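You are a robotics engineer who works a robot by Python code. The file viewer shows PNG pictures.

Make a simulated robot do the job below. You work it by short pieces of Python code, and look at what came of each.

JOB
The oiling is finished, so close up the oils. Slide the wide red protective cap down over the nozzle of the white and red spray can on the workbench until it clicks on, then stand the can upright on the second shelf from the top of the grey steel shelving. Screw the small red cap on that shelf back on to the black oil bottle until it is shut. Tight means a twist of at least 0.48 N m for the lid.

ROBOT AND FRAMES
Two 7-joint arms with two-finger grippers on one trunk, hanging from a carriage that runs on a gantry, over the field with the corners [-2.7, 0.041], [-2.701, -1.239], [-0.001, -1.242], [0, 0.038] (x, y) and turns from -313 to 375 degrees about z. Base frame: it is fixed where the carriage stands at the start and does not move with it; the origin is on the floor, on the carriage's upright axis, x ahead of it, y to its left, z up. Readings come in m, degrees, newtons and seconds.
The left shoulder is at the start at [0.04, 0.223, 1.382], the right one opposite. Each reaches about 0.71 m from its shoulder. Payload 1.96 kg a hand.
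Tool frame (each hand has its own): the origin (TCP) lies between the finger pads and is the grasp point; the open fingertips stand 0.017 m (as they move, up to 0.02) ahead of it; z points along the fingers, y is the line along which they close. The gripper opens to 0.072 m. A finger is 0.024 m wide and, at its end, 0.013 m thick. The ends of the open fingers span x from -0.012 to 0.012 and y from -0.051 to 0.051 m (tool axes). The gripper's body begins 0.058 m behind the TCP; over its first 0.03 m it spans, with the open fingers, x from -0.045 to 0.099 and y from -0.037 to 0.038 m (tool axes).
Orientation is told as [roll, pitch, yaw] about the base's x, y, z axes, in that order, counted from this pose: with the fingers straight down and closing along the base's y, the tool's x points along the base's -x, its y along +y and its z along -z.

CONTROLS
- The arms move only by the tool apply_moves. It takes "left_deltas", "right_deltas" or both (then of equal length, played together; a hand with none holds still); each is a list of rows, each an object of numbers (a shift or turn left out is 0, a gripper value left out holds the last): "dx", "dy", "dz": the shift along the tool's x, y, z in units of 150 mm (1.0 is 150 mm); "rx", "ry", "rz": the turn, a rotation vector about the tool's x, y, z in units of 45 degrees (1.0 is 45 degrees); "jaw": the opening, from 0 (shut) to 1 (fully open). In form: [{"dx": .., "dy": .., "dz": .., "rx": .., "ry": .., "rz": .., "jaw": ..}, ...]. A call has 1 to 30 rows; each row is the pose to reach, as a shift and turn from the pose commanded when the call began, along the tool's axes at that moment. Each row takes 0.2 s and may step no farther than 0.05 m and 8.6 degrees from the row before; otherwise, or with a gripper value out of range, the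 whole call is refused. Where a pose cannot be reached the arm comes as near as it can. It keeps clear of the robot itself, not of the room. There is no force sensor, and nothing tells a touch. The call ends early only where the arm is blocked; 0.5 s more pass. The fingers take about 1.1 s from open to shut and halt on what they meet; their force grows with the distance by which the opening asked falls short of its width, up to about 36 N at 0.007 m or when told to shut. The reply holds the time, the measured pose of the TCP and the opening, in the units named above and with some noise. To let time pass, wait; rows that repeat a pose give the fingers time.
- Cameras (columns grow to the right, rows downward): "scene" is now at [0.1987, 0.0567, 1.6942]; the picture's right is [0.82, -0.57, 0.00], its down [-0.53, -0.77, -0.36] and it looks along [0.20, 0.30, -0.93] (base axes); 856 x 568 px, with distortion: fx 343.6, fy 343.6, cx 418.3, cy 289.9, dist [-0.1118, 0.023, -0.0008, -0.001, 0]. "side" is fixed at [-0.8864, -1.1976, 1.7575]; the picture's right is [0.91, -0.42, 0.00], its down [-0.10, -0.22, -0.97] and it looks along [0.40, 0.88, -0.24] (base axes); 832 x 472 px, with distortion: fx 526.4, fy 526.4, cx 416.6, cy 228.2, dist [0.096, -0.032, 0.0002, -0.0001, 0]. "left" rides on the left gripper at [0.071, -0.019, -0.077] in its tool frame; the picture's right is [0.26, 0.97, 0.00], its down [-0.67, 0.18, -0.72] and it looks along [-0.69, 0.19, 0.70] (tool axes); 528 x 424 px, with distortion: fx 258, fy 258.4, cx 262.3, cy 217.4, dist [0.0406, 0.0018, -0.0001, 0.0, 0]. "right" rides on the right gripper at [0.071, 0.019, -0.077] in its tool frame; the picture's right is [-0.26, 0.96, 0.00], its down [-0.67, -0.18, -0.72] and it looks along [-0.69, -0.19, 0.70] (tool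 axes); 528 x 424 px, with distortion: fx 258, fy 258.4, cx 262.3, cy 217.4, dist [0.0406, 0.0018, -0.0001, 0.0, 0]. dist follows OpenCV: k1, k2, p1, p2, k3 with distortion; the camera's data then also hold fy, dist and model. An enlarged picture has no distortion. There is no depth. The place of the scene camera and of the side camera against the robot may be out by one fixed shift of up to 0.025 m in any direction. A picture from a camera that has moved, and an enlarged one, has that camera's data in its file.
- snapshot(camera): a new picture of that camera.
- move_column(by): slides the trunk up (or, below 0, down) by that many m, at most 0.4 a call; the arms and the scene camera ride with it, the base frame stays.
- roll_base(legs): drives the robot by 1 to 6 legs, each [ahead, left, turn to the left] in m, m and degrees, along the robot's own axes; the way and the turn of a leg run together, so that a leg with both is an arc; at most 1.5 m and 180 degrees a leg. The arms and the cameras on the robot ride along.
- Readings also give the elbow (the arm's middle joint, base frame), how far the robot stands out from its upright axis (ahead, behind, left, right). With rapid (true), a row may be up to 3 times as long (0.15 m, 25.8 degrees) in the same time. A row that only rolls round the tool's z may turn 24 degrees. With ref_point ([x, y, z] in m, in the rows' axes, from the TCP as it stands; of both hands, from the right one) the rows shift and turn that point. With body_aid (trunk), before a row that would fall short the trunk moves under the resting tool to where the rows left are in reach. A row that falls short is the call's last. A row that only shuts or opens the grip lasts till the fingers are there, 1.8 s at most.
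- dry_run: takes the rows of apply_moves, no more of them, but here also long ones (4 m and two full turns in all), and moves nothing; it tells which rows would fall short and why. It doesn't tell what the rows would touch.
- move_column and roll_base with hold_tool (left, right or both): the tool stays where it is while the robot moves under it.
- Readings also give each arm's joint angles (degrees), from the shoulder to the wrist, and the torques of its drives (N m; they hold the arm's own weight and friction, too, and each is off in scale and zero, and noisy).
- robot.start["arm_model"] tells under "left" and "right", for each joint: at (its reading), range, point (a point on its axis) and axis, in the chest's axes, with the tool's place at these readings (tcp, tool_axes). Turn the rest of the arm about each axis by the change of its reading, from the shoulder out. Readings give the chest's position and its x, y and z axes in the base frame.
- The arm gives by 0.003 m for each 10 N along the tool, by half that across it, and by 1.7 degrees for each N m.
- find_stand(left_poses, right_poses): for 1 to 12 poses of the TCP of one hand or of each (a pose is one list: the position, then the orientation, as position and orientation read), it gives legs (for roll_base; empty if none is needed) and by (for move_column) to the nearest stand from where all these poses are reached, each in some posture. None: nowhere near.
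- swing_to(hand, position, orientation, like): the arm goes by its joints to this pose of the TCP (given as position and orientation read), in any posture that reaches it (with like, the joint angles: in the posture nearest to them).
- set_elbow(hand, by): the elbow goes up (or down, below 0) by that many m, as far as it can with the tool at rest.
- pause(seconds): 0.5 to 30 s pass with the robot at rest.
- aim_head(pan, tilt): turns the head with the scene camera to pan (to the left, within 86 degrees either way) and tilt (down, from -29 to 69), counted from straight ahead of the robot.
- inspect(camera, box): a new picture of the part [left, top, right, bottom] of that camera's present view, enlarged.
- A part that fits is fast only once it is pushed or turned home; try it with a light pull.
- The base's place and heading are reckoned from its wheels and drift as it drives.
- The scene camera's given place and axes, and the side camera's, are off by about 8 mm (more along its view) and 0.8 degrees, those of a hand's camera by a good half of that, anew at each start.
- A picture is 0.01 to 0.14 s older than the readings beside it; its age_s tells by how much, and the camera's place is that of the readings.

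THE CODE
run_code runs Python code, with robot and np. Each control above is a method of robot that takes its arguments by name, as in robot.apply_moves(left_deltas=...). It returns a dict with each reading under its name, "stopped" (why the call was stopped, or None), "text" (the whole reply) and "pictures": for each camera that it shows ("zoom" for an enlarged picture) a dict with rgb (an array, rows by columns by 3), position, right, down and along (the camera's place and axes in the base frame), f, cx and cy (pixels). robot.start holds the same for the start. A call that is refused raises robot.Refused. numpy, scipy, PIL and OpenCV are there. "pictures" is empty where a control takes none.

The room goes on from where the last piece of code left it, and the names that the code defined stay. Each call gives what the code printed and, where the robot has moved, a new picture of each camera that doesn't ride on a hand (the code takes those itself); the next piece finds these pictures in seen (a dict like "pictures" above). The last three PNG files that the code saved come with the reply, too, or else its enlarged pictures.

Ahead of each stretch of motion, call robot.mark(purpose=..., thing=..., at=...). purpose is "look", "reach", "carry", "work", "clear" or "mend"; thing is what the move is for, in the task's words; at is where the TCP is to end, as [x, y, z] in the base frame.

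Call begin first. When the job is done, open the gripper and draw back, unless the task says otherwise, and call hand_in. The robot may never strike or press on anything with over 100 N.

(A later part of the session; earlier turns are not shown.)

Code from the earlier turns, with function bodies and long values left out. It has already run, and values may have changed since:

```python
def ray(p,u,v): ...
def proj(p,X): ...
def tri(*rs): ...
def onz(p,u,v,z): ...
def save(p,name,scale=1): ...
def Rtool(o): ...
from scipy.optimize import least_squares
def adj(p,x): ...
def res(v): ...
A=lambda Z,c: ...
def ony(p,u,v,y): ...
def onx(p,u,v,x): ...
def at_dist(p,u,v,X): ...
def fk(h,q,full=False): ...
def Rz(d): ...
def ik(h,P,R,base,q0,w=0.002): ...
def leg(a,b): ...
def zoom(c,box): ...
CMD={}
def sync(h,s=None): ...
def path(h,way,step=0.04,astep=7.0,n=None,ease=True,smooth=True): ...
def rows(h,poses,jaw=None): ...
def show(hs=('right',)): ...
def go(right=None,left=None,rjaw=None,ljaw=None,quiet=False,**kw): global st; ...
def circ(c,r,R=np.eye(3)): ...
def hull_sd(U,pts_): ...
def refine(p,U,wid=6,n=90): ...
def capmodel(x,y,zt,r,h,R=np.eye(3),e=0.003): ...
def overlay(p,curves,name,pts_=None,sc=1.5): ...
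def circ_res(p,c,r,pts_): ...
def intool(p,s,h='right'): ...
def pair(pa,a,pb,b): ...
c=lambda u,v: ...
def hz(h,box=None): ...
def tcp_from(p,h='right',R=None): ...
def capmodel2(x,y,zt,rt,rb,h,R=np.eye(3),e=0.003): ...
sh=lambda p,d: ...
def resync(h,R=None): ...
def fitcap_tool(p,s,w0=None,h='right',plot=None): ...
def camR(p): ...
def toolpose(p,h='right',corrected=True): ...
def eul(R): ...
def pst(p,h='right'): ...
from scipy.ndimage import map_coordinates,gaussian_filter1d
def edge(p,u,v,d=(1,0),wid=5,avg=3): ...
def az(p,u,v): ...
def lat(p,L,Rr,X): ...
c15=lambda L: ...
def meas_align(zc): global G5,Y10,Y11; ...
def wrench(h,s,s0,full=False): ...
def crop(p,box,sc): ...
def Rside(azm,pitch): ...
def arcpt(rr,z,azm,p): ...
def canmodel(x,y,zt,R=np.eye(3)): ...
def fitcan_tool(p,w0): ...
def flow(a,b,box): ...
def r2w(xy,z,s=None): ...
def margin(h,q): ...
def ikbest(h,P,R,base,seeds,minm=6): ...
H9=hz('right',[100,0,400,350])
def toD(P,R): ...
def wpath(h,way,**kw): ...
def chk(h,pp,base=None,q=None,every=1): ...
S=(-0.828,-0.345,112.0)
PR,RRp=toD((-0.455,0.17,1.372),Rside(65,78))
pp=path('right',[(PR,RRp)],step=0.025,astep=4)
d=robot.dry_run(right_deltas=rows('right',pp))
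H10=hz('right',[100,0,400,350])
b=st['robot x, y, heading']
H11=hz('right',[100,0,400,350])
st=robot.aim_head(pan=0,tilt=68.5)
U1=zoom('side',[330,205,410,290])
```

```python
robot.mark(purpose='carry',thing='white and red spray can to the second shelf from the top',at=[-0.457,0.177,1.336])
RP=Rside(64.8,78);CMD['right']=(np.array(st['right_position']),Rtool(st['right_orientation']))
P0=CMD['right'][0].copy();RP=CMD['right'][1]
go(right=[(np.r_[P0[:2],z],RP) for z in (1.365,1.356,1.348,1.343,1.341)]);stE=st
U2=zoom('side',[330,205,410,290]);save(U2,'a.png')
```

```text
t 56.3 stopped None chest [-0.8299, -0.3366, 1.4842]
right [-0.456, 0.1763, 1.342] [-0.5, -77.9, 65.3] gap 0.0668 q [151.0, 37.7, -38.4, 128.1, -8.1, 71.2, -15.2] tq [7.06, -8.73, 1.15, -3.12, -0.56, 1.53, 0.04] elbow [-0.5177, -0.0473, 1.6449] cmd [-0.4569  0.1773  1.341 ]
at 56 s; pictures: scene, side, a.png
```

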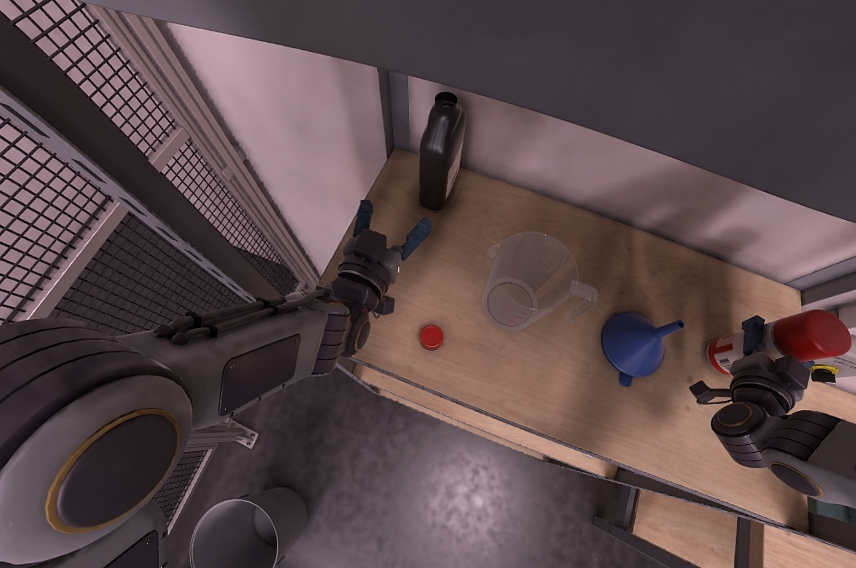

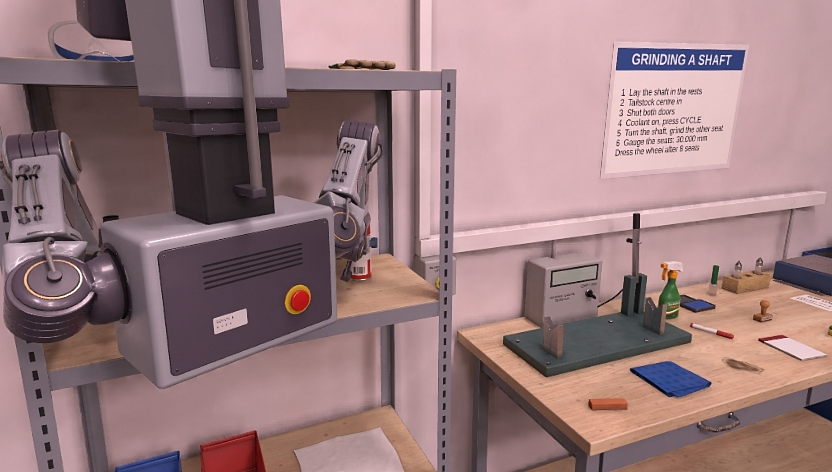

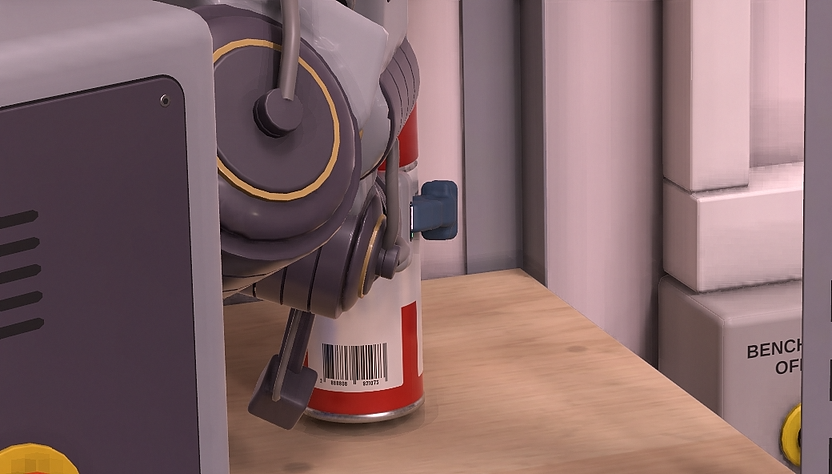

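```python
z=1.341
for i in range(5):
    z-=0.004 if i==0 else 0.003
    go(right=[(np.r_[P0[:2],z],RP)])
    if st['right_joint torques'][5]<1.2: break
U3=zoom('side',[330,205,410,290]);save(U3,'a.png');print(wrench('right',st,stE))
```

```text
t 56.9 stopped None chest [-0.8299, -0.3366, 1.4842]
right [-0.4569, 0.1757, 1.3376] [-0.3, -78.0, 65.1] gap 0.0668 q [149.8, 37.8, -38.1, 127.8, -8.6, 71.7, -15.1] tq [6.97, -8.29, 1.24, -2.99, -0.53, 1.54, 0.03] elbow [-0.5212, -0.0419, 1.6395] cmd [-0.4569  0.1773  1.337 ]
t 57.4 stopped None chest [-0.8299, -0.3366, 1.4842]
right [-0.4567, 0.1768, 1.3352] [-0.6, -77.9, 65.3] gap 0.0668 q [148.7, 37.7, -38.1, 127.4, -9.3, 72.0, -14.9] tq [6.97, -7.95, 1.21, -2.92, -0.51, 1.54, 0.03] elbow [-0.5235, -0.0406, 1.6374] cmd [-0.4569  0.1773  1.334 ]
t 58.1 stopped None chest [-0.8295, -0.338, 1.4837]
right [-0.4554, 0.1778, 1.3348] [-0.5, -78.0, 65.1] gap 0.0668 q [148.1, 37.8, -37.8, 127.3, -9.5, 72.5, -14.8] tq [5.16, -6.6, 1.2, -0.63, -0.46, 0.1, 0.01] elbow [-0.5236, -0.0367, 1.6363] cmd [-0.4569  0.1773  1.331 ]
[-2.1775 -1.5125 -7.8006]
at 58 s; pictures: scene, side, a.png
```

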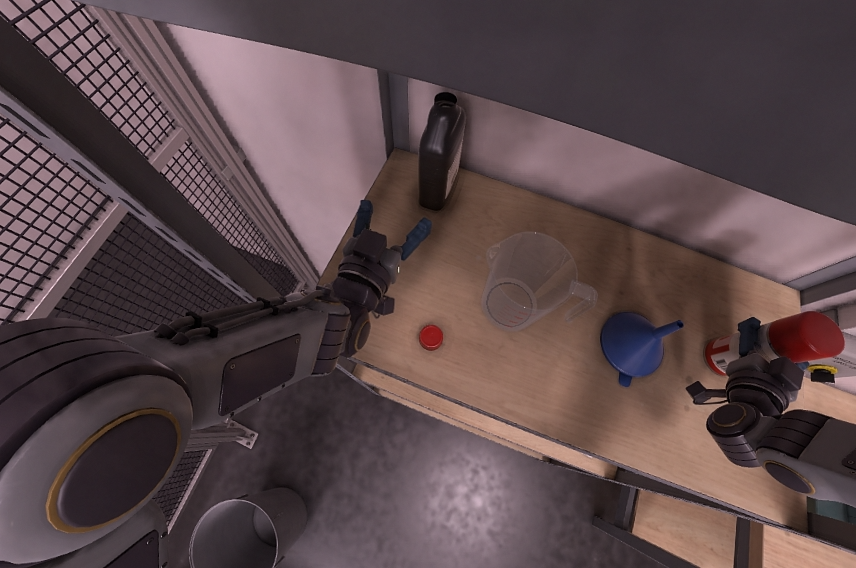

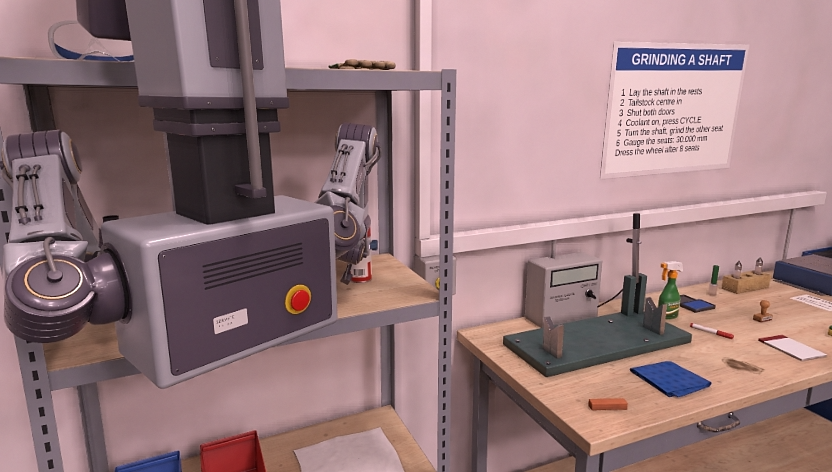

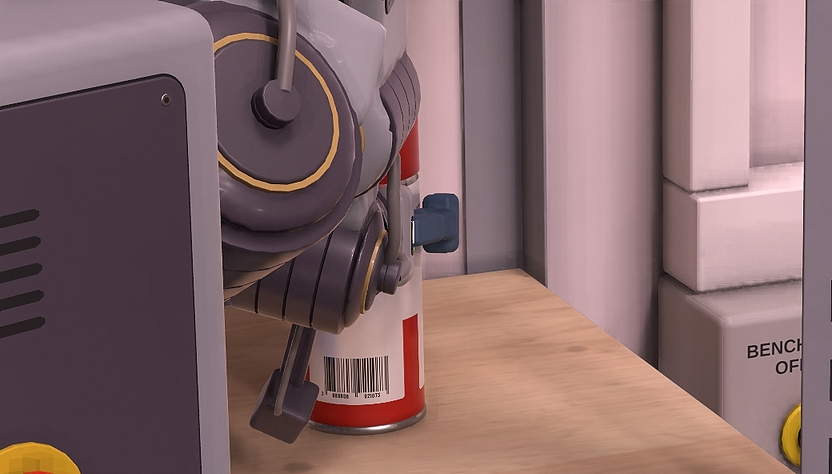

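```python
ZS=1.230
B1=zoom('scene',[340,80,480,270]);B2=hz('left',[180,0,320,170]);B3=zoom('scene',[310,230,470,380]);SS=robot.snapshot(camera='scene')['pictures']['scene'];stF=st
save(B1,'a.png');save(B2,'b.png',1.5);save(B3,'c.png')
Pl,Rl=np.array(st['left_position']),Rtool(st['left_orientation'])
print(proj(B1,[Pl+Rl@[0,y,z] for y,z in((0.0445,0.015),(-0.0445,0.015))]),proj(B1,[Pl+Rl@[-0.0099,y,-0.051] for y in(0.0235,-0.0235)]))
```

```text
[[316.7103 354.3994]
 [477.3445 404.8283]] [[299.3478 445.9754]
 [390.8079 475.9193]]
at 58 s; pictures: a.png, b.png, c.png
```

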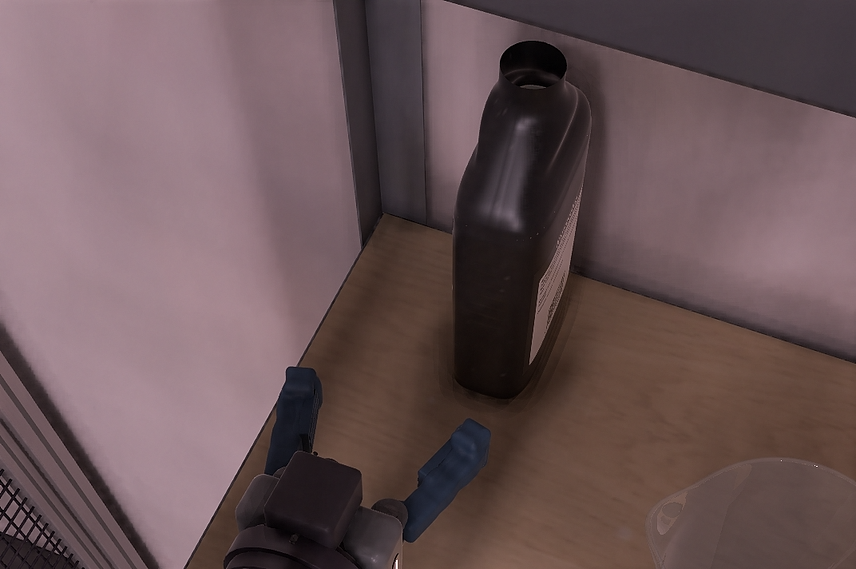

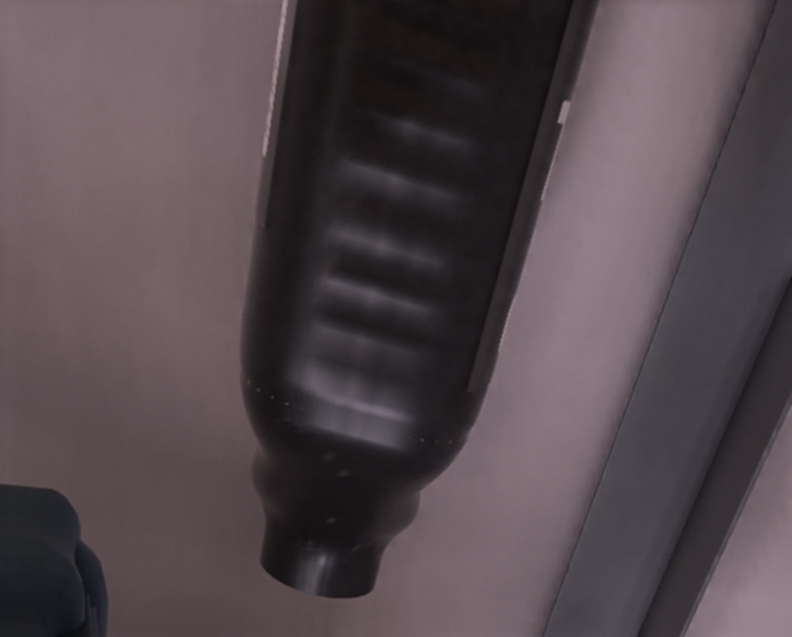

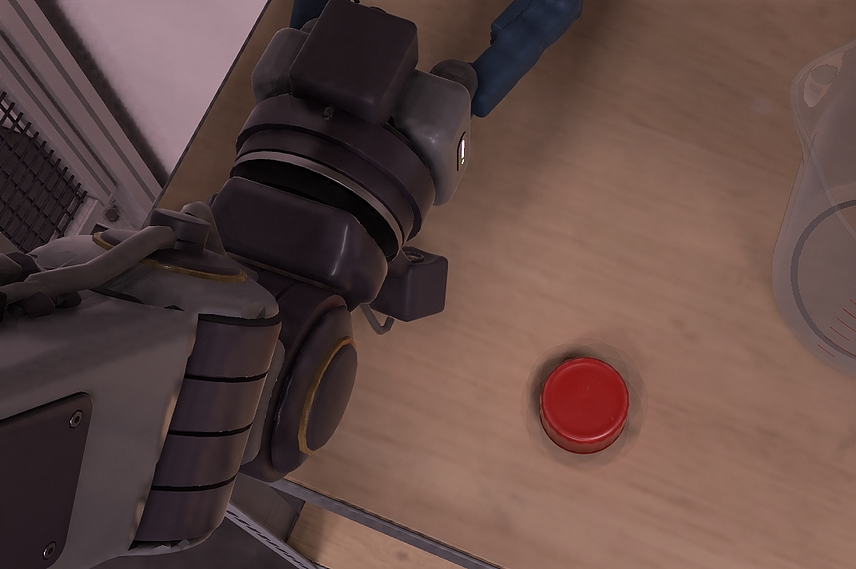

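```python
def fshift(v):
    return np.r_[(proj(sh(B1,v),[Pl+Rl@[-0.010,y,0.014] for y in(0.0445,-0.0445)])-[[302,376],[476,429]]).ravel()/3,(v-[0.002,0.02,0])/0.006]
s=least_squares(fshift,[0,0.02,0],x_scale=1e-3);sf=s.x;print('scene shift',sf,s.fun.round(1))
B1s,B3s=sh(B1,sf),sh(B3,sf)
nk=tri(ray(B1s,533,64),ray(B2,*c(318.5,575.5)));print('neck',nk)
print('neck dia',np.linalg.norm(at_dist(B2,*c(261,563),nk[0])-at_dist(B2,*c(376,588),nk[0])))
for u,v in[(455,372),(470,388),(505,398),(520,391),(533,372),(568,288)]:print('base',onz(B1s,u,v,ZS))
scp=onz(B3s,585,398,1.2505);print('small cap',scp,np.linalg.norm(onz(B3s,541,403,1.248)-onz(B3s,629,403,1.248)))
print('spout',onz(B3s,800,75,1.376),'front edge',onz(B3s,400,527,ZS),'jug',onz(sh(SS,sf),511,303,ZS),'wrist side',onz(B3s,355,370,1.40),onz(B3s,278,320,1.47))
for a,b in[((281,0),(597,0)),((256,230),(532,230)),((241,350),(494,365))]:
    yy=nk[0][1]-0.015;print('body',ony(B2,*c(*a),yy),ony(B2,*c(*b),yy))
```

```text
scene shift [-0.0055  0.0221 -0.0021] [ 1.1 -0.1 -1.3 -0.1 -1.2  0.3 -0.3]
neck (array([-1.0489,  0.3208,  1.4439]), [0.00035553243077997407, 0.0003555324307800692])
neck dia 0.033060872640476996
base [-1.0735  0.2807  1.23  ]
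base [-1.059   0.2723  1.23  ]
base [-1.0338  0.2738  1.23  ]
base [-1.0263  0.2829  1.23  ]
base [-1.0235  0.3009  1.23  ]
base [-1.0254  0.3783  1.23  ]
small cap [-0.9517  0.0318  1.2505] 0.038204957863478335
spout [-0.9153  0.1438  1.376 ] front edge [-1.0063 -0.0464  1.23  ] jug [-0.8445  0.1438  1.23  ] wrist side [-1.0139 -0.0238  1.4   ] [-1.0219 -0.0329  1.47  ]
body [-1.0193  0.3058  1.3207] [-1.0795  0.3058  1.3046]
body [-1.0204  0.3058  1.3608] [-1.0793  0.3058  1.3457]
body [-1.0206  0.3058  1.3859] [-1.0791  0.3058  1.3747]
at 58 s; pictures: none, as the robot has not moved
```

```python
u=np.array([np.cos(np.radians(65)),np.sin(np.radians(65)),0])
Pr=np.array([P0[0],P0[1],1.335])
def rway(yaw,zend=1.30):
    return [(Pr-0.02*u+[0,0,0.003],RP),(Pr-0.045*u+[0,0,0.012],Rside(65,76)),(np.array([-0.515,0.095,1.37]),Rside(72,55)),(np.array([-0.60,0.035,1.37]),Rside(88,22)),(np.array([-0.75,0.0,1.345]),Rside(100,0)),(np.array([-0.90,0.012,1.325]),Rside(yaw,0)),(np.array([scp[0],scp[1],zend]),Rside(yaw,0))]
ppR=path('right',rway(112),step=0.04,astep=7.3)
q=chk('right',ppR)
CMD['left']=(np.array(st['left_position']),Rtool(st['left_orientation']))
for yaw in (112,90,170):
  for PLt in [None,(-1.049,0.235,1.345),(-1.049,0.285,1.338)]:
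    pr=path('right',rway(yaw,1.252),step=0.045,astep=8)
    a=dict(right_deltas=rows('right',pr))
    if PLt is not None:
        pl=path('left',[(PLt,Rside(90,82))],n=8);pl+=[pl[-1]]*(len(pr)-len(pl));a['left_deltas']=rows('left',pl)
    print(yaw,PLt,len(pr),robot.dry_run(**a)['text'])
```

```text
0 [-0.4666  0.1576  1.3388] [149.  35. -39. 132. -10.  76. -14.] 0.0 0.0 elbow [-0.53 -0.04  1.65] step 0.023
1 [-0.4792  0.1361  1.3482] [153.  30. -43. 139. -11.  72. -13.] 0.0 0.0 elbow [-0.55 -0.05  1.67] step 0.027
2 [-0.4925  0.1189  1.3568] [112.  -7. -75. 144. -66.  63.  -1.] 0.0011 0.1 elbow [-0.74  0.01  1.58] step 0.023
3 [-0.5055  0.1054  1.3638] [106.  -9. -89. 144. -84.  48.  -6.] 0.0125 1.2 elbow [-0.75  0.01  1.55] step 0.02
4 [-0.5198  0.0925  1.3686] [110. -11. -94. 144. -84.  33.  -7.] 0.0175 2.7 elbow [-0.75  0.    1.58] step 0.02
5 [-0.5359  0.0803  1.37  ] [113. -14. -97. 144. -84.  20.  -8.] 0.0188 3.6 elbow [-0.76 -0.01  1.59] step 0.02
6 [-0.5527  0.0684  1.37  ] [114. -18. -99. 144. -84.  10.  -8.] 0.0181 3.9 elbow [-0.77 -0.02  1.59] step 0.021
7 [-0.5695  0.0565  1.37  ] [ 116.  -21. -100.  144.  -84.    0.   -7.] 0.0163 3.8 elbow [-0.79 -0.03  1.6 ] step 0.021
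8 [-0.5874  0.0448  1.3697] [ 118.  -23. -100.  144.  -84.   -8.   -8.] 0.0141 3.5 elbow [-0.79 -0.04  1.61] step 0.021
9 [-0.6116  0.0339  1.3675] [122. -23. -96. 144. -84. -14. -11.] 0.0168 4.7 elbow [-0.79 -0.05  1.62] step 0.027
10 [-0.6454  0.0244  1.3624] [124. -23. -91. 144. -84. -17. -12.] 0.0274 9.0 elbow [-0.79 -0.05  1.62] step 0.035
11 [-0.6835  0.0155  1.3561] [169. -23. -28. 144. -28. -24.   9.] 0.0032 0.8 elbow [-0.75 -0.18  1.72] step 0.04
12 [-0.7217  0.0074  1.3498] [169. -23. -18. 141. -28. -28.  16.] 0.0 0.0 elbow [-0.75 -0.19  1.72] step 0.04
13 [-0.7603  0.003   1.3439] [167. -23. -10. 135. -29. -32.  22.] 0.0 0.0 elbow [-0.76 -0.18  1.71] step 0.039
14 [-0.7993  0.0039  1.3384] [166. -23.  -2. 130. -27. -32.  28.] 0.0 0.0 elbow [-0.76 -0.17  1.71] step 0.039
15 [-0.8385  0.0071  1.3332] [162. -23.   5. 123. -25. -34.  31.] 0.0 0.0 elbow [-0.77 -0.17  1.7 ] step 0.04
16 [-0.8771  0.0113  1.3268] [158. -23.  10. 115. -21. -36.  33.] 0.0 0.0 elbow [-0.78 -0.15  1.69] step 0.039
17 [-0.9117  0.0182  1.3174] [152. -23.  14. 107. -16. -38.  34.] 0.0 0.0 elbow [-0.79 -0.13  1.68] step 0.036
18 [-0.9365  0.026   1.3073] [147. -23.  16. 100. -12. -40.  35.] 0.0 0.0 elbow [-0.8  -0.12  1.67] step 0.028
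19 [-0.9517  0.0318  1.3   ] [143. -23.  18.  95.  -9. -42.  34.] 0.0 0.0 elbow [-0.8  -0.11  1.66] step 0.018
112 None 19 right hand would fall short: row 3, 4, 5, 6, 7, 8, 9, 10, 11, 12, 13, 14, 15, 16, 17, 18, 19 (row 3: joint 4 at its end (1 is at the shoulder); short by 0.011 m and 3.0 degrees; another posture of the arm reaches the last pose; with body_aid the robot looks for a place from which the rows are in reach)
112 (-1.049, 0.235, 1.345) 19 right hand would fall short: row 3, 4, 5, 6, 7, 8, 9, 10, 11, 12, 13, 14, 15, 16, 17, 18, 19 (row 3: joint 4 at its end (1 is at the shoulder); short by 0.011 m and 3.0 degrees; another posture of the arm reaches the last pose; with body_aid the robot looks for a place from which the rows are in reach)
112 (-1.049, 0.285, 1.338) 19 right hand would fall short: row 3, 4, 5, 6, 7, 8, 9, 10, 11, 12, 13, 14, 15, 16, 17, 18, 19 (row 3: joint 4 at its end (1 is at the shoulder); short by 0.011 m and 3.0 degrees; another posture of the arm reaches the last pose; with body_aid the robot looks for a place from which the rows are in reach)
90 None 19 right hand would fall short: row 3, 4, 5, 6, 7, 8, 9, 10, 11, 12, 13, 14, 15, 16, 17, 18, 19 (row 3: joint 4 at its end (1 is at the shoulder); short by 0.011 m and 3.0 degrees; another posture of the arm reaches the last pose; with body_aid the robot looks for a place from which the rows are in reach)
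90 (-1.049, 0.235, 1.345) 19 right hand would fall short: row 3, 4, 5, 6, 7, 8, 9, 10, 11, 12, 13, 14, 15, 16, 17, 18, 19 (row 3: joint 4 at its end (1 is at the shoulder); short by 0.011 m and 3.0 degrees; another posture of the arm reaches the last pose; with body_aid the robot looks for a place from which the rows are in reach)
90 (-1.049, 0.285, 1.338) 19 right hand would fall short: row 3, 4, 5, 6, 7, 8, 9, 10, 11, 12, 13, 14, 15, 16, 17, 18, 19 (row 3: joint 4 at its end (1 is at the shoulder); short by 0.011 m and 3.0 degrees; another posture of the arm reaches the last pose; with body_aid the robot looks for a place from which the rows are in reach)
170 None 25 right hand would fall short: row 3, 4, 5, 6, 7, 8, 9, 10, 11, 12, 13, 14, 15, 16, 17, 18, 19, 20, 21, 22, 23, 24, 25 (row 3: joint 4 at its end (1 is at the shoulder); short by 0.01 m and 3.0 degrees; another posture of the arm reaches the last pose; with body_aid the robot looks for a place from which the rows are in reach)
170 (-1.049, 0.235, 1.345) 25 right hand would fall short: row 3, 4, 5, 6, 7, 8, 9, 10, 11, 12, 13, 14, 15, 16, 17, 18, 19, 20, 21, 22, 23, 24, 25 (row 3: joint 4 at its end (1 is at the shoulder); short by 0.01 m and 3.0 degrees; another posture of the arm reaches the last pose; with body_aid the robot looks for a place from which the rows are in reach)
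170 (-1.049, 0.285, 1.338) 25 right hand would fall short: row 3, 4, 5, 6, 7, 8, 9, 10, 11, 12, 13, 14, 15, 16, 17, 18, 19, 20, 21, 22, 23, 24, 25 (row 3: joint 4 at its end (1 is at the shoulder); short by 0.01 m and 3.0 degrees; another posture of the arm reaches the last pose; with body_aid the robot looks for a place from which the rows are in reach)
at 58 s; pictures: scene, side
```

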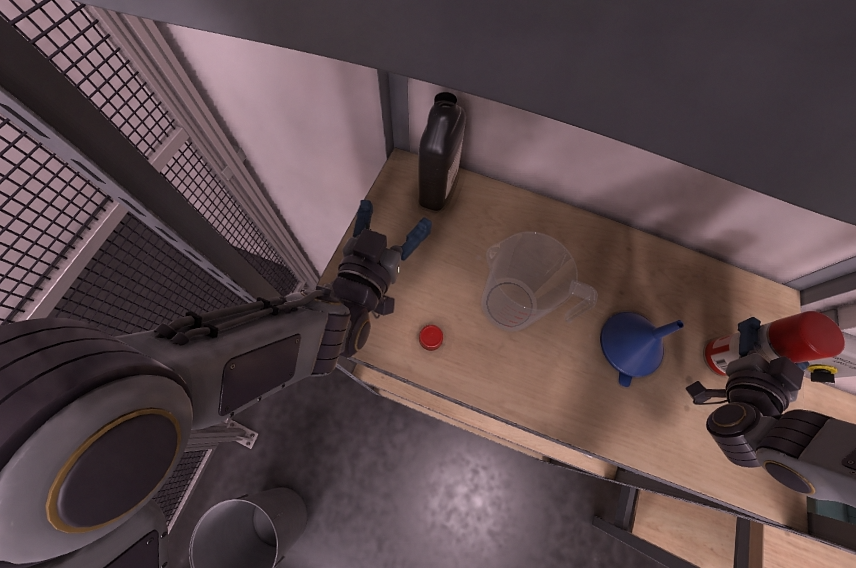

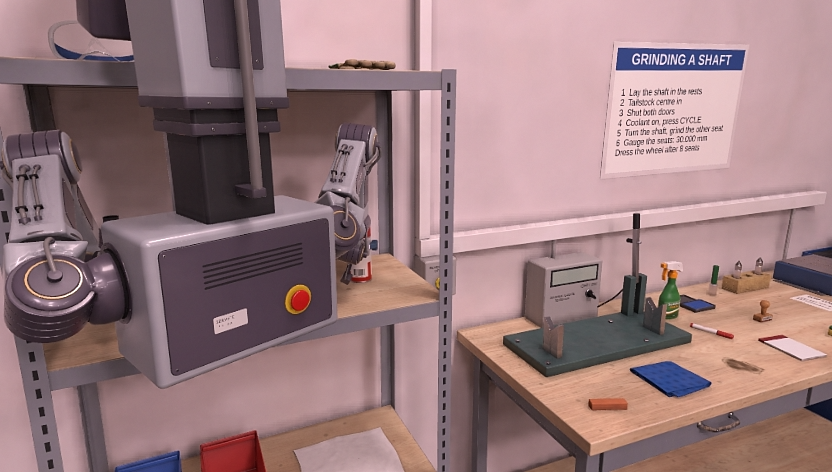

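```python
def rway(yaw,zend=1.30):
    return [(Pr-0.022*u+[0,0,0.003],RP),(Pr-0.042*u+[0,0,0.015],Rside(65,69)),(Pr-0.052*u+[0,0,0.035],Rside(66,48)),(np.array([-0.52,0.11,1.385]),Rside(75,20)),(np.array([-0.61,0.08,1.385]),Rside(85,0)),(np.array([-0.75,0.045,1.365]),Rside(100,0)),(np.array([-0.88,0.02,1.345]),Rside((100+3*yaw)/4,0)),(np.array([-0.935,0.028,1.325]),Rside(yaw,0)),(np.array([scp[0],scp[1],zend]),Rside(yaw,0))]
ppR=path('right',rway(112),step=0.04,astep=7.3)
q=chk('right',ppR,every=2)
for yaw in (112,90,170):
  for PLt in [None,(-1.049,0.235,1.345),(-1.049,0.285,1.338)]:
    pr=path('right',rway(yaw,1.252),step=0.045,astep=8)
    a=dict(right_deltas=rows('right',pr))
    if PLt is not None:
        pl=path('left',[(PLt,Rside(90,82))],n=8);pl+=[pl[-1]]*(len(pr)-len(pl));a['left_deltas']=rows('left',pl)
    print(yaw,PLt,len(pr),robot.dry_run(**a)['text'])
```

```text
0 [-0.4647  0.1607  1.3379] [149.  36. -39. 132. -10.  75. -14.] 0.0 0.0 elbow [-0.53 -0.04  1.64] step 0.02
2 [-0.4751  0.1382  1.3541] [164.  29. -40. 139.   8.  54.  -3.] 0.0 0.0 elbow [-0.54 -0.09  1.69] step 0.012
4 [-0.4799  0.1308  1.3673] [170.  19. -43. 137.   5.  27.  -2.] 0.0 0.0 elbow [-0.57 -0.12  1.72] step 0.008
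6 [-0.4956  0.122   1.3761] [170.  11. -45. 132.  -1.   4.  -3.] 0.0 0.0 elbow [-0.6  -0.13  1.73] step 0.011
8 [-0.518   0.1116  1.3829] [170.   8. -44. 127.  -4. -17.  -4.] 0.0 0.0 elbow [-0.61 -0.14  1.73] step 0.014
10 [-0.5641  0.0953  1.385 ] [169.   5. -38. 124.  -5. -34.  -2.] 0.0 0.0 elbow [-0.63 -0.14  1.73] step 0.028
12 [-0.626   0.0764  1.3821] [167.   2. -28. 123.  -7. -44.   3.] 0.0 0.0 elbow [-0.65 -0.13  1.73] step 0.034
14 [-0.6994  0.0577  1.3722] [167.  -4. -15. 127.  -9. -41.  10.] 0.0 0.0 elbow [-0.68 -0.14  1.73] step 0.039
16 [-0.7744  0.0405  1.3612] [165.  -9.  -1. 125. -11. -39.  19.] 0.0 0.0 elbow [-0.71 -0.14  1.73] step 0.039
18 [-0.8497  0.0264  1.3493] [160. -14.  11. 117. -12. -40.  28.] 0.0 0.0 elbow [-0.74 -0.14  1.71] step 0.039
20 [-0.9196  0.0259  1.328 ] [151. -20.  17. 104. -11. -42.  33.] 0.0 0.0 elbow [-0.78 -0.12  1.68] step 0.035
22 [-0.9517  0.0318  1.3   ] [143. -23.  18.  95.  -9. -42.  34.] 0.0 0.0 elbow [-0.8  -0.11  1.66] step 0.017
112 None 22 every row is in reach
112 (-1.049, 0.235, 1.345) 22 every row is in reach
112 (-1.049, 0.285, 1.338) 22 every row is in reach
90 None 22 every row is in reach
90 (-1.049, 0.235, 1.345) 22 every row is in reach
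90 (-1.049, 0.285, 1.338) 22 every row is in reach
170 None 26 every row is in reach
170 (-1.049, 0.235, 1.345) 26 every row is in reach
170 (-1.049, 0.285, 1.338) 26 every row is in reach
at 58 s; pictures: scene, side
```

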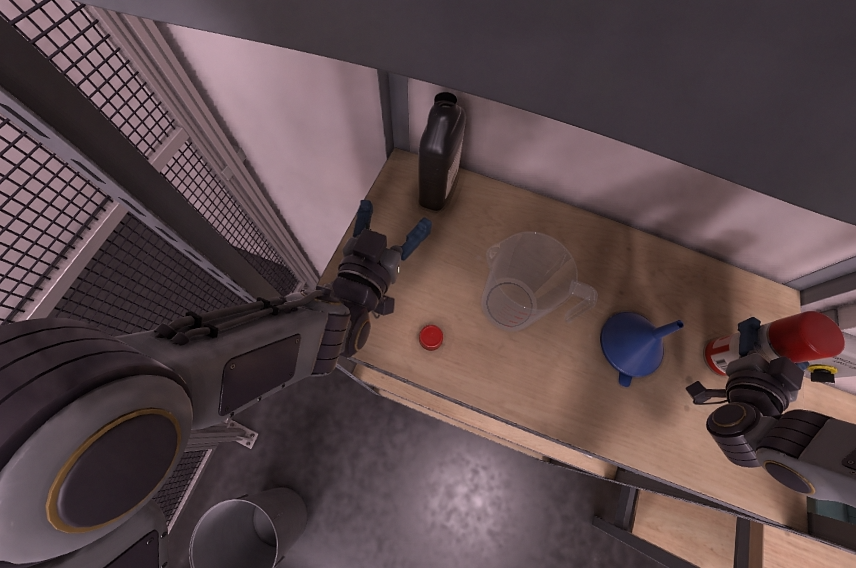

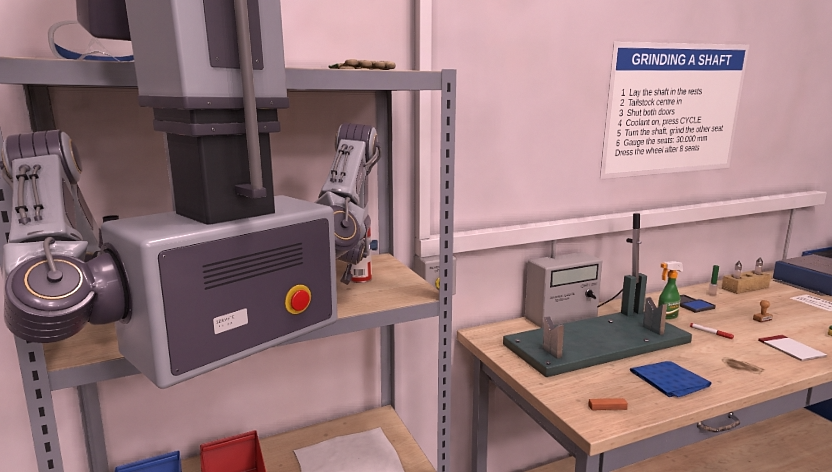

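```python
robot.mark(purpose='clear',thing='white and red spray can',at=[-0.475,0.14,1.35])
go(right=[(np.r_[P0[:2],1.334],RP),(np.r_[P0[:2],1.334],RP),(Pr-0.006*u,RP),(Pr-0.02*u+[0,0,0.003],RP),(Pr-0.033*u+[0,0,0.007],RP)],rjaw=[0,1,1,1,1])
if st['stopped'] is None and st['right_finger_gap']>0.071:
    robot.mark(purpose='reach',thing='small red cap (right hand) and black oil bottle (left hand)',at=[scp[0],scp[1],1.252])
    pr=path('right',rway(112)[1:6],step=0.04,astep=7.3)
    pl=path('left',[((-1.0495,0.232,1.347),Rside(90,82))],n=8);pl=[CMD['left']]*(len(pr)-8)+pl
    go(right=pr,left=pl,rjaw=[1]*(len(pr)-5)+[.95,.9,.85,.8,.8])
B4=hz('left');save(B4,'a.png',1.5);save(zoom('scene',[340,80,480,270]),'b.png');save(hz('right'),'c.png',1.5)
```

```text
t 59.9 stopped None chest [-0.8298, -0.3382, 1.4835]
right [-0.4703, 0.1457, 1.342] [-0.5, -78.0, 65.1] gap 0.0721 q [146.7, 31.0, -40.9, 135.8, -12.8, 77.9, -11.1] tq [5.87, -6.64, -0.14, -1.26, -0.26, 1.06, 0.04] elbow [-0.5506, -0.0357, 1.6483] cmd [-0.4708  0.1474  1.342 ]
t 63.9 stopped None chest [-0.8298, -0.3382, 1.4835]
right [-0.7481, 0.0431, 1.3678] [-0.2, 0.2, 99.9] gap 0.0576 q [166.1, -13.5, -10.6, 126.9, -20.2, -39.9, 18.0] tq [7.54, 1.07, -1.51, -4.19, 0.0, 0.04, 0.0] elbow [-0.7262, -0.1545, 1.7226] cmd [-0.75   0.045  1.365]
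left [-1.0497, 0.2314, 1.3479] [1.7, -82.0, 88.4] gap 0.0719 q [114.1, -12.7, 18.2, 75.1, -1.6, 42.7, -13.1] tq [9.52, 2.4, 1.36, -4.46, -0.63, 0.83, 0.01] elbow [-1.0803, -0.1318, 1.5595] cmd [-1.0495  0.232   1.347 ]
at 64 s; pictures: scene, side, a.png, b.png, c.png
```

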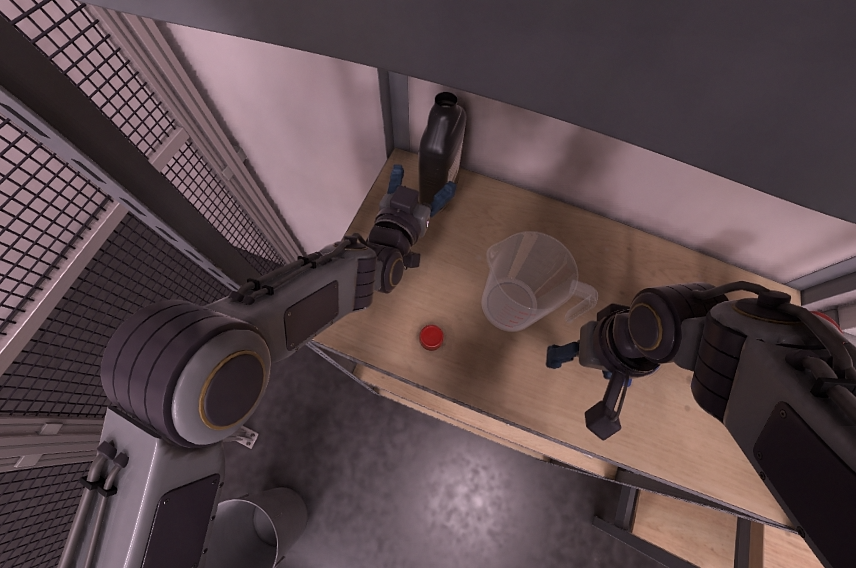

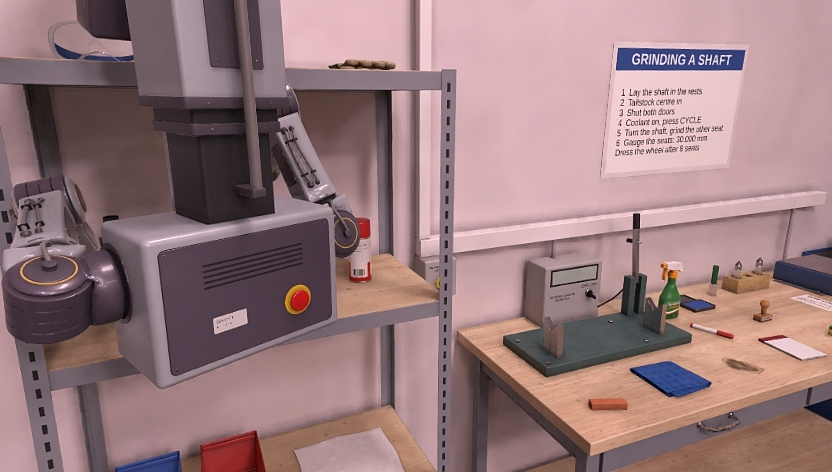

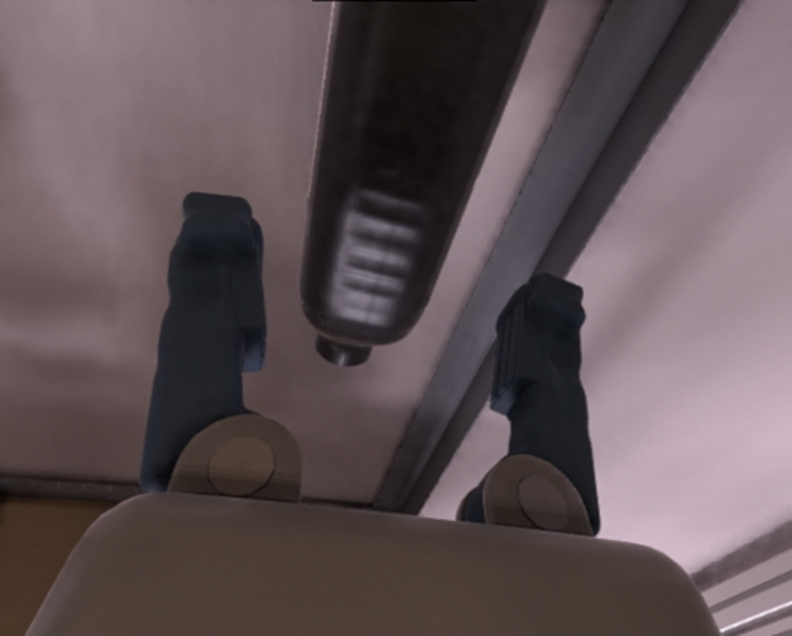

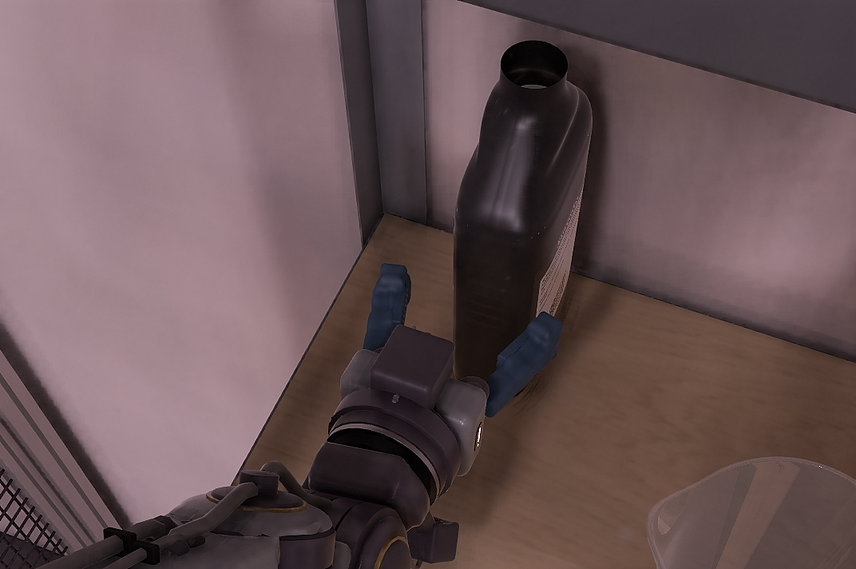

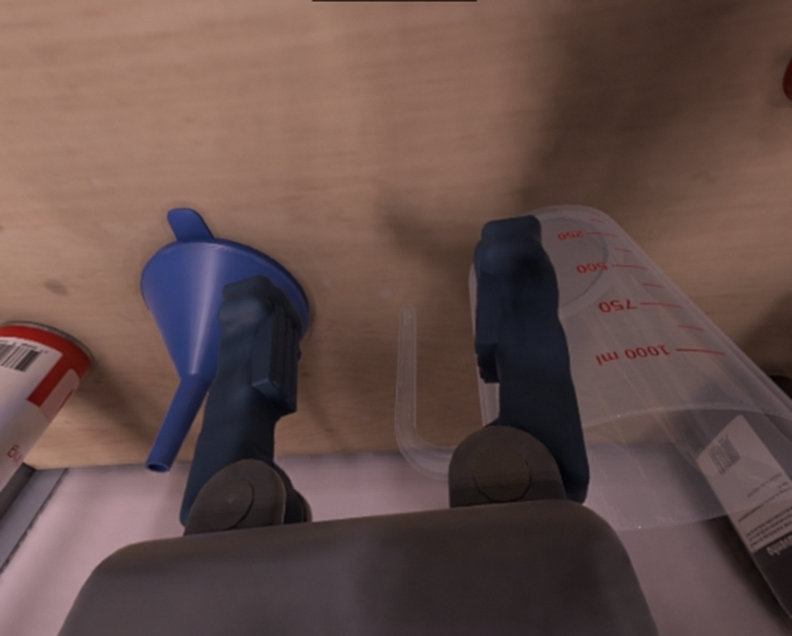

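```python
B5=hz('left',[180,0,380,260]);save(B5,'a.png',1.5);B6=zoom('scene',[375,150,465,230]);save(B6,'b.png');B7=hz('left',[195,195,275,255]);save(B7,'c.png')
Pl,Rl=toolpose(B5,'left');print(Pl,st['left_position'])
def dark_edges(p,v,u0,u1):
    g=gaussian_filter1d(p['rgb'][v-1:v+2].astype(float).mean(0).sum(1),1.0,order=1)
    a=u0-12+np.argmin(g[u0-12:u0+12]);b=u1-12+np.argmax(g[u1-12:u1+12]);return a,b
for vv in (10,80,160,190):
    ul=np.interp(vv,[0,200],[332/1.5,301/1.5]);ur=np.interp(vv,[0,200],[547/1.5,432/1.5])
    a=proj(B5,sum(x*y for x,y in zip(ray(B4,ul,vv),(1,0.1))))[0];b=proj(B5,sum(x*y for x,y in zip(ray(B4,ur,vv),(1,0.1))))[0]
    ea=edge(B5,*a,wid=6);eb=edge(B5,*b,wid=6)
    for yy in (0.285,0.295):
        A_,B_=ony(B5,*ea,yy),ony(B5,*eb,yy);print(vv,yy,A_,B_,'mid',(A_[0]+B_[0])/2,'w',A_[0]-B_[0])
```

```text
[-1.0495  0.2322  1.3468] [-1.0497, 0.2314, 1.3479]
10 0.285 [-1.0219  0.285   1.2946] [-1.0765  0.285   1.2805] mid -1.0492001668972533 w 0.05466081919095633
10 0.295 [-1.0211  0.295   1.2948] [-1.0798  0.295   1.2796] mid -1.0504432009031386 w 0.05870240185045961
80 0.285 [-1.0217  0.285   1.32  ] [-1.0763  0.285   1.3061] mid -1.0489820417558178 w 0.05462834789536952
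80 0.295 [-1.0209  0.295   1.322 ] [-1.0795  0.295   1.3071] mid -1.0502089477416283 w 0.0586675296500363
160 0.285 [-1.0216  0.285   1.3609] [-1.0759  0.285   1.3476] mid -1.048743198719074 w 0.0542504201178422
160 0.295 [-1.0208  0.295   1.366 ] [-1.0791  0.295   1.3517] mid -1.0499524448181514 w 0.05826165815752593
190 0.285 [-1.022   0.285   1.3809] [-1.0757  0.285   1.3681] mid -1.0488782735125297 w 0.05371307506888923
190 0.295 [-1.0213  0.295   1.3875] [-1.0789  0.295   1.3738] mid -1.050097506947162 w 0.05768458219227579
at 64 s; pictures: a.png, b.png, c.png
```

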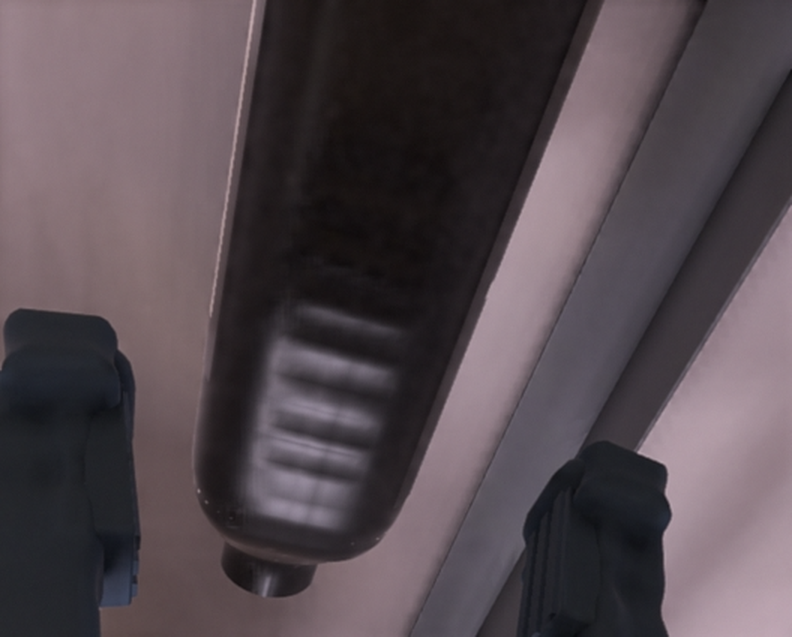

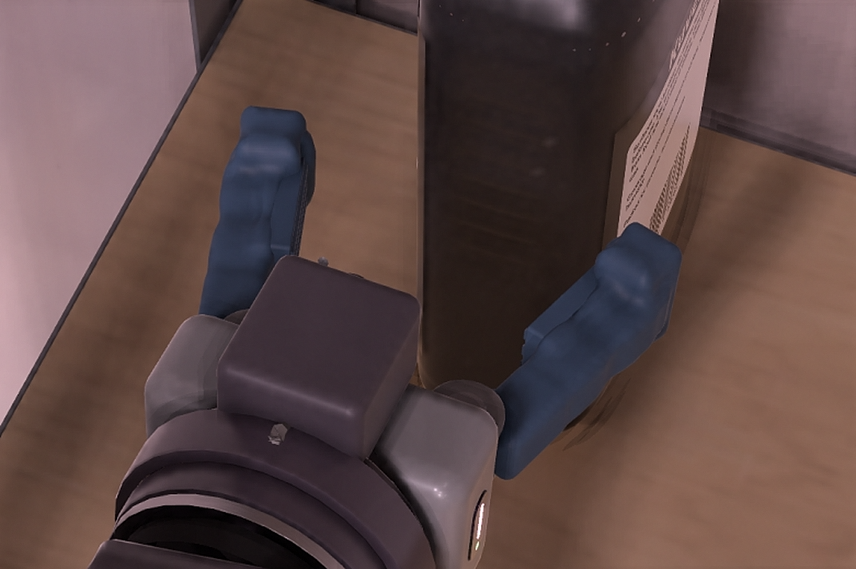

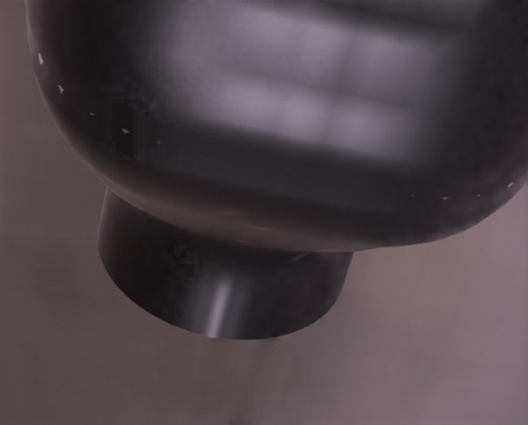

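```python
RB=Rside(90,82)
CMD['left']=(Pl,RB);resync('right')
pl=path('left',[((-1.049,0.262,1.338),RB),((-1.049,0.288,1.333),RB)],n=6)
pr=path('right',[(np.array([-0.87,0.018,1.35]),Rside(109,0)),(np.array([-0.925,0.026,1.33]),Rside(112,0)),(np.array([-0.945,0.03,1.305]),Rside(112,0))],step=0.035)
pl+=[pl[-1]]*(len(pr)-len(pl))
print(robot.dry_run(left_deltas=rows('left',pl),right_deltas=rows('right',pr))['text'])
go(right=pr,left=pl)
save(hz('left'),'a.png',1.5);save(zoom('scene',[310,120,560,420]),'b.png');save(hz('right'),'c.png',1.5)
```

```text
every row is in reach
t 66.1 stopped None chest [-0.829, -0.3366, 1.4821]
right [-0.9464, 0.0303, 1.3037] [-0.1, 0.4, 111.8] gap 0.0576 q [141.4, -15.9, 27.0, 96.8, 7.1, -42.3, 25.9] tq [9.96, 3.73, 0.51, -4.39, -0.07, 0.02, 0.02] elbow [-0.7791, -0.0864, 1.6619] cmd [-0.945  0.03   1.305]
left [-1.0491, 0.2878, 1.3347] [1.7, -82.0, 88.4] gap 0.0719 q [98.2, -15.1, 19.4, 45.0, -1.8, 27.8, -18.6] tq [10.64, 1.56, 1.34, -4.79, -0.92, 0.82, -0.08] elbow [-1.0733, -0.1211, 1.4909] cmd [-1.049  0.288  1.333]
at 66 s; pictures: scene, side, a.png, b.png, c.png
```

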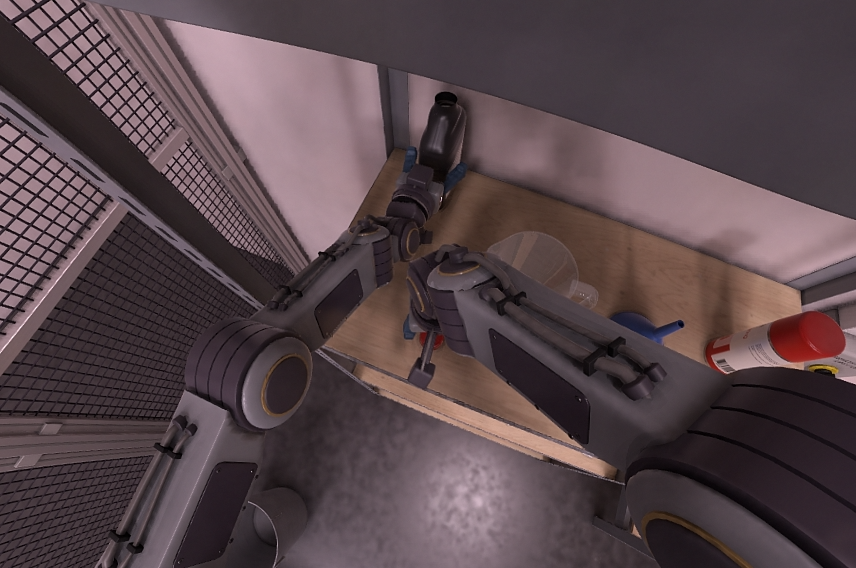

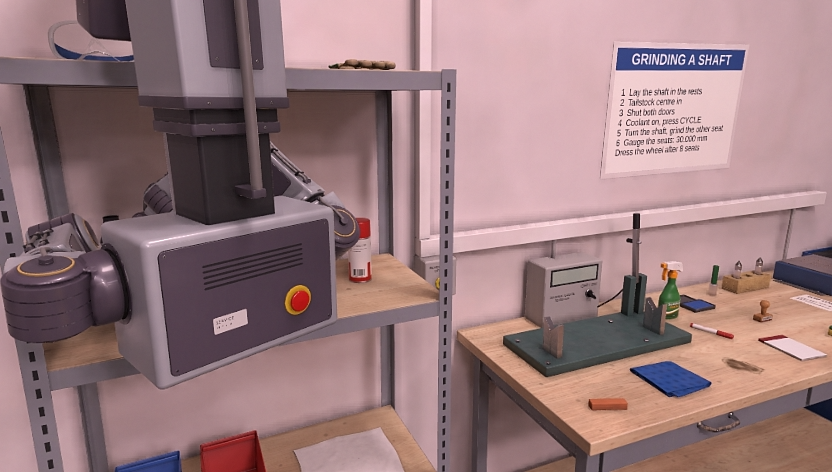

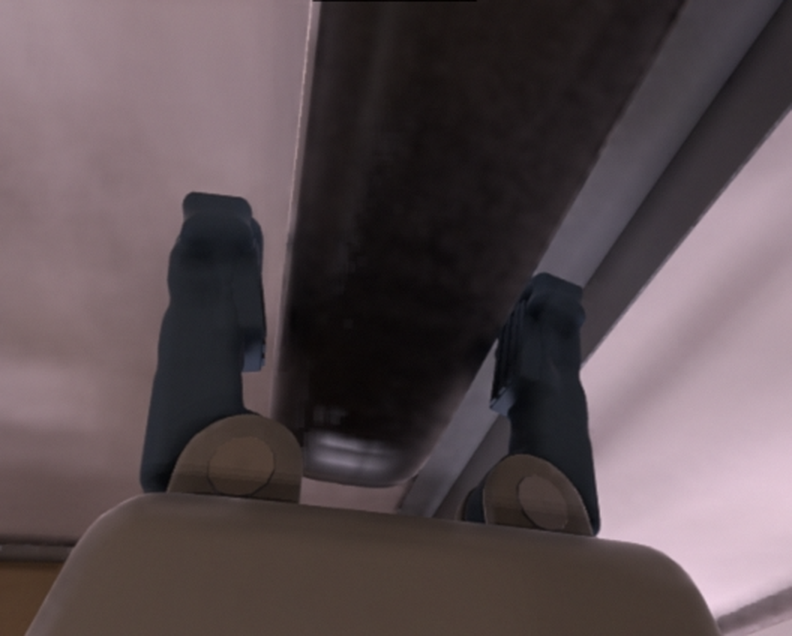

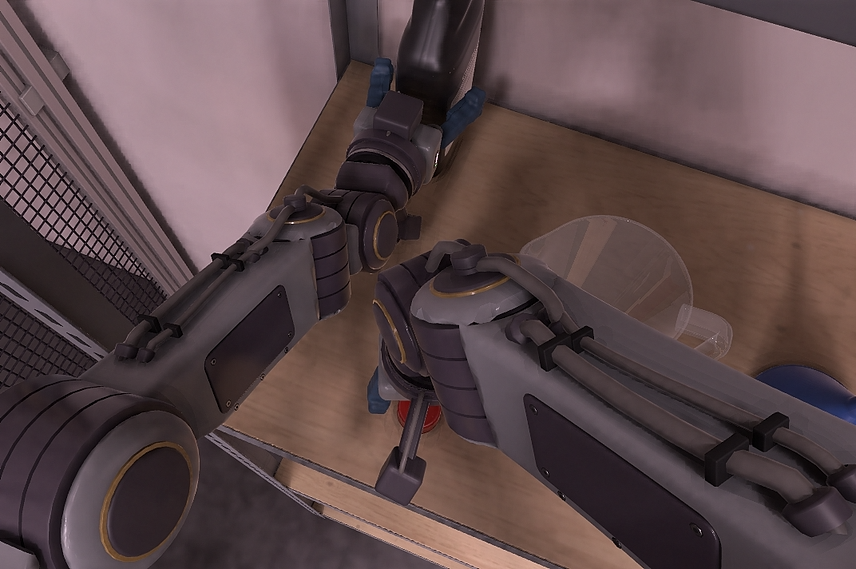

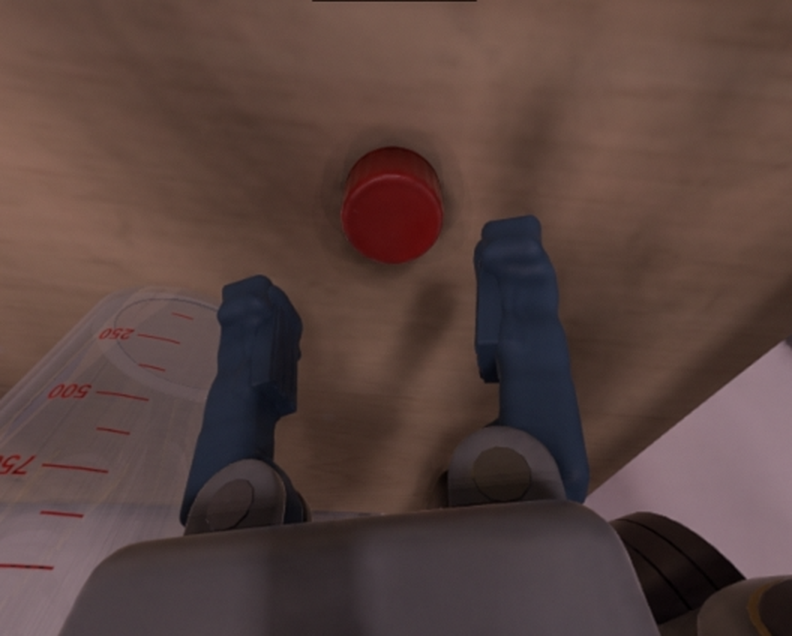

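```python
K1=hz('right',[215,90,310,185])
def smodel(x,y,zt,r=0.0191,h=0.0205,R=np.eye(3)): return capmodel2(x,y,zt,r-0.0003,r,h,R,e=0.0015)
w=np.array([-0.9517,0.0318,1.2505])
U=proj(K1,smodel(*w));print(U.mean(0),proj(K1,w))
w[:2]=onz(K1,*proj(K1,sum(x*y for x,y in zip(ray(hz('right'),392/1.5,219/1.5),(1,0.1))))[0],1.2505)[:2]
for it in range(4):
    E=refine(K1,proj(K1,smodel(*w)),10 if it==0 else 4,n=140)
    s=least_squares(lambda w:hull_sd(proj(K1,smodel(*w)),E),w,loss='cauchy',x_scale=1e-3);w=s.x
print(w,np.median(np.abs(s.fun)))
s=least_squares(lambda v:hull_sd(proj(K1,smodel(v[0],v[1],ZS+v[3],v[2],v[3])),E),[*w[:2],.019,.0205],loss='cauchy',x_scale=1e-3);print(s.x,np.median(np.abs(s.fun)));sv=s.x
overlay(K1,[smodel(sv[0],sv[1],ZS+sv[3],sv[2],sv[3])],'a.png',E);print(pst(K1))
```

```text
[274.8271 224.8439] [[274.9062 252.1496]]
[-0.9496  0.0307  1.255 ] 0.4974855136849641
[-0.9497  0.0327  0.0195  0.0217] 0.40362043875434495
{'right_position': array([-0.9464,  0.0307,  1.3049]), 'right_orientation': array([ -0.0461,   0.2901, 112.0408])}
at 66 s; pictures: a.png
```

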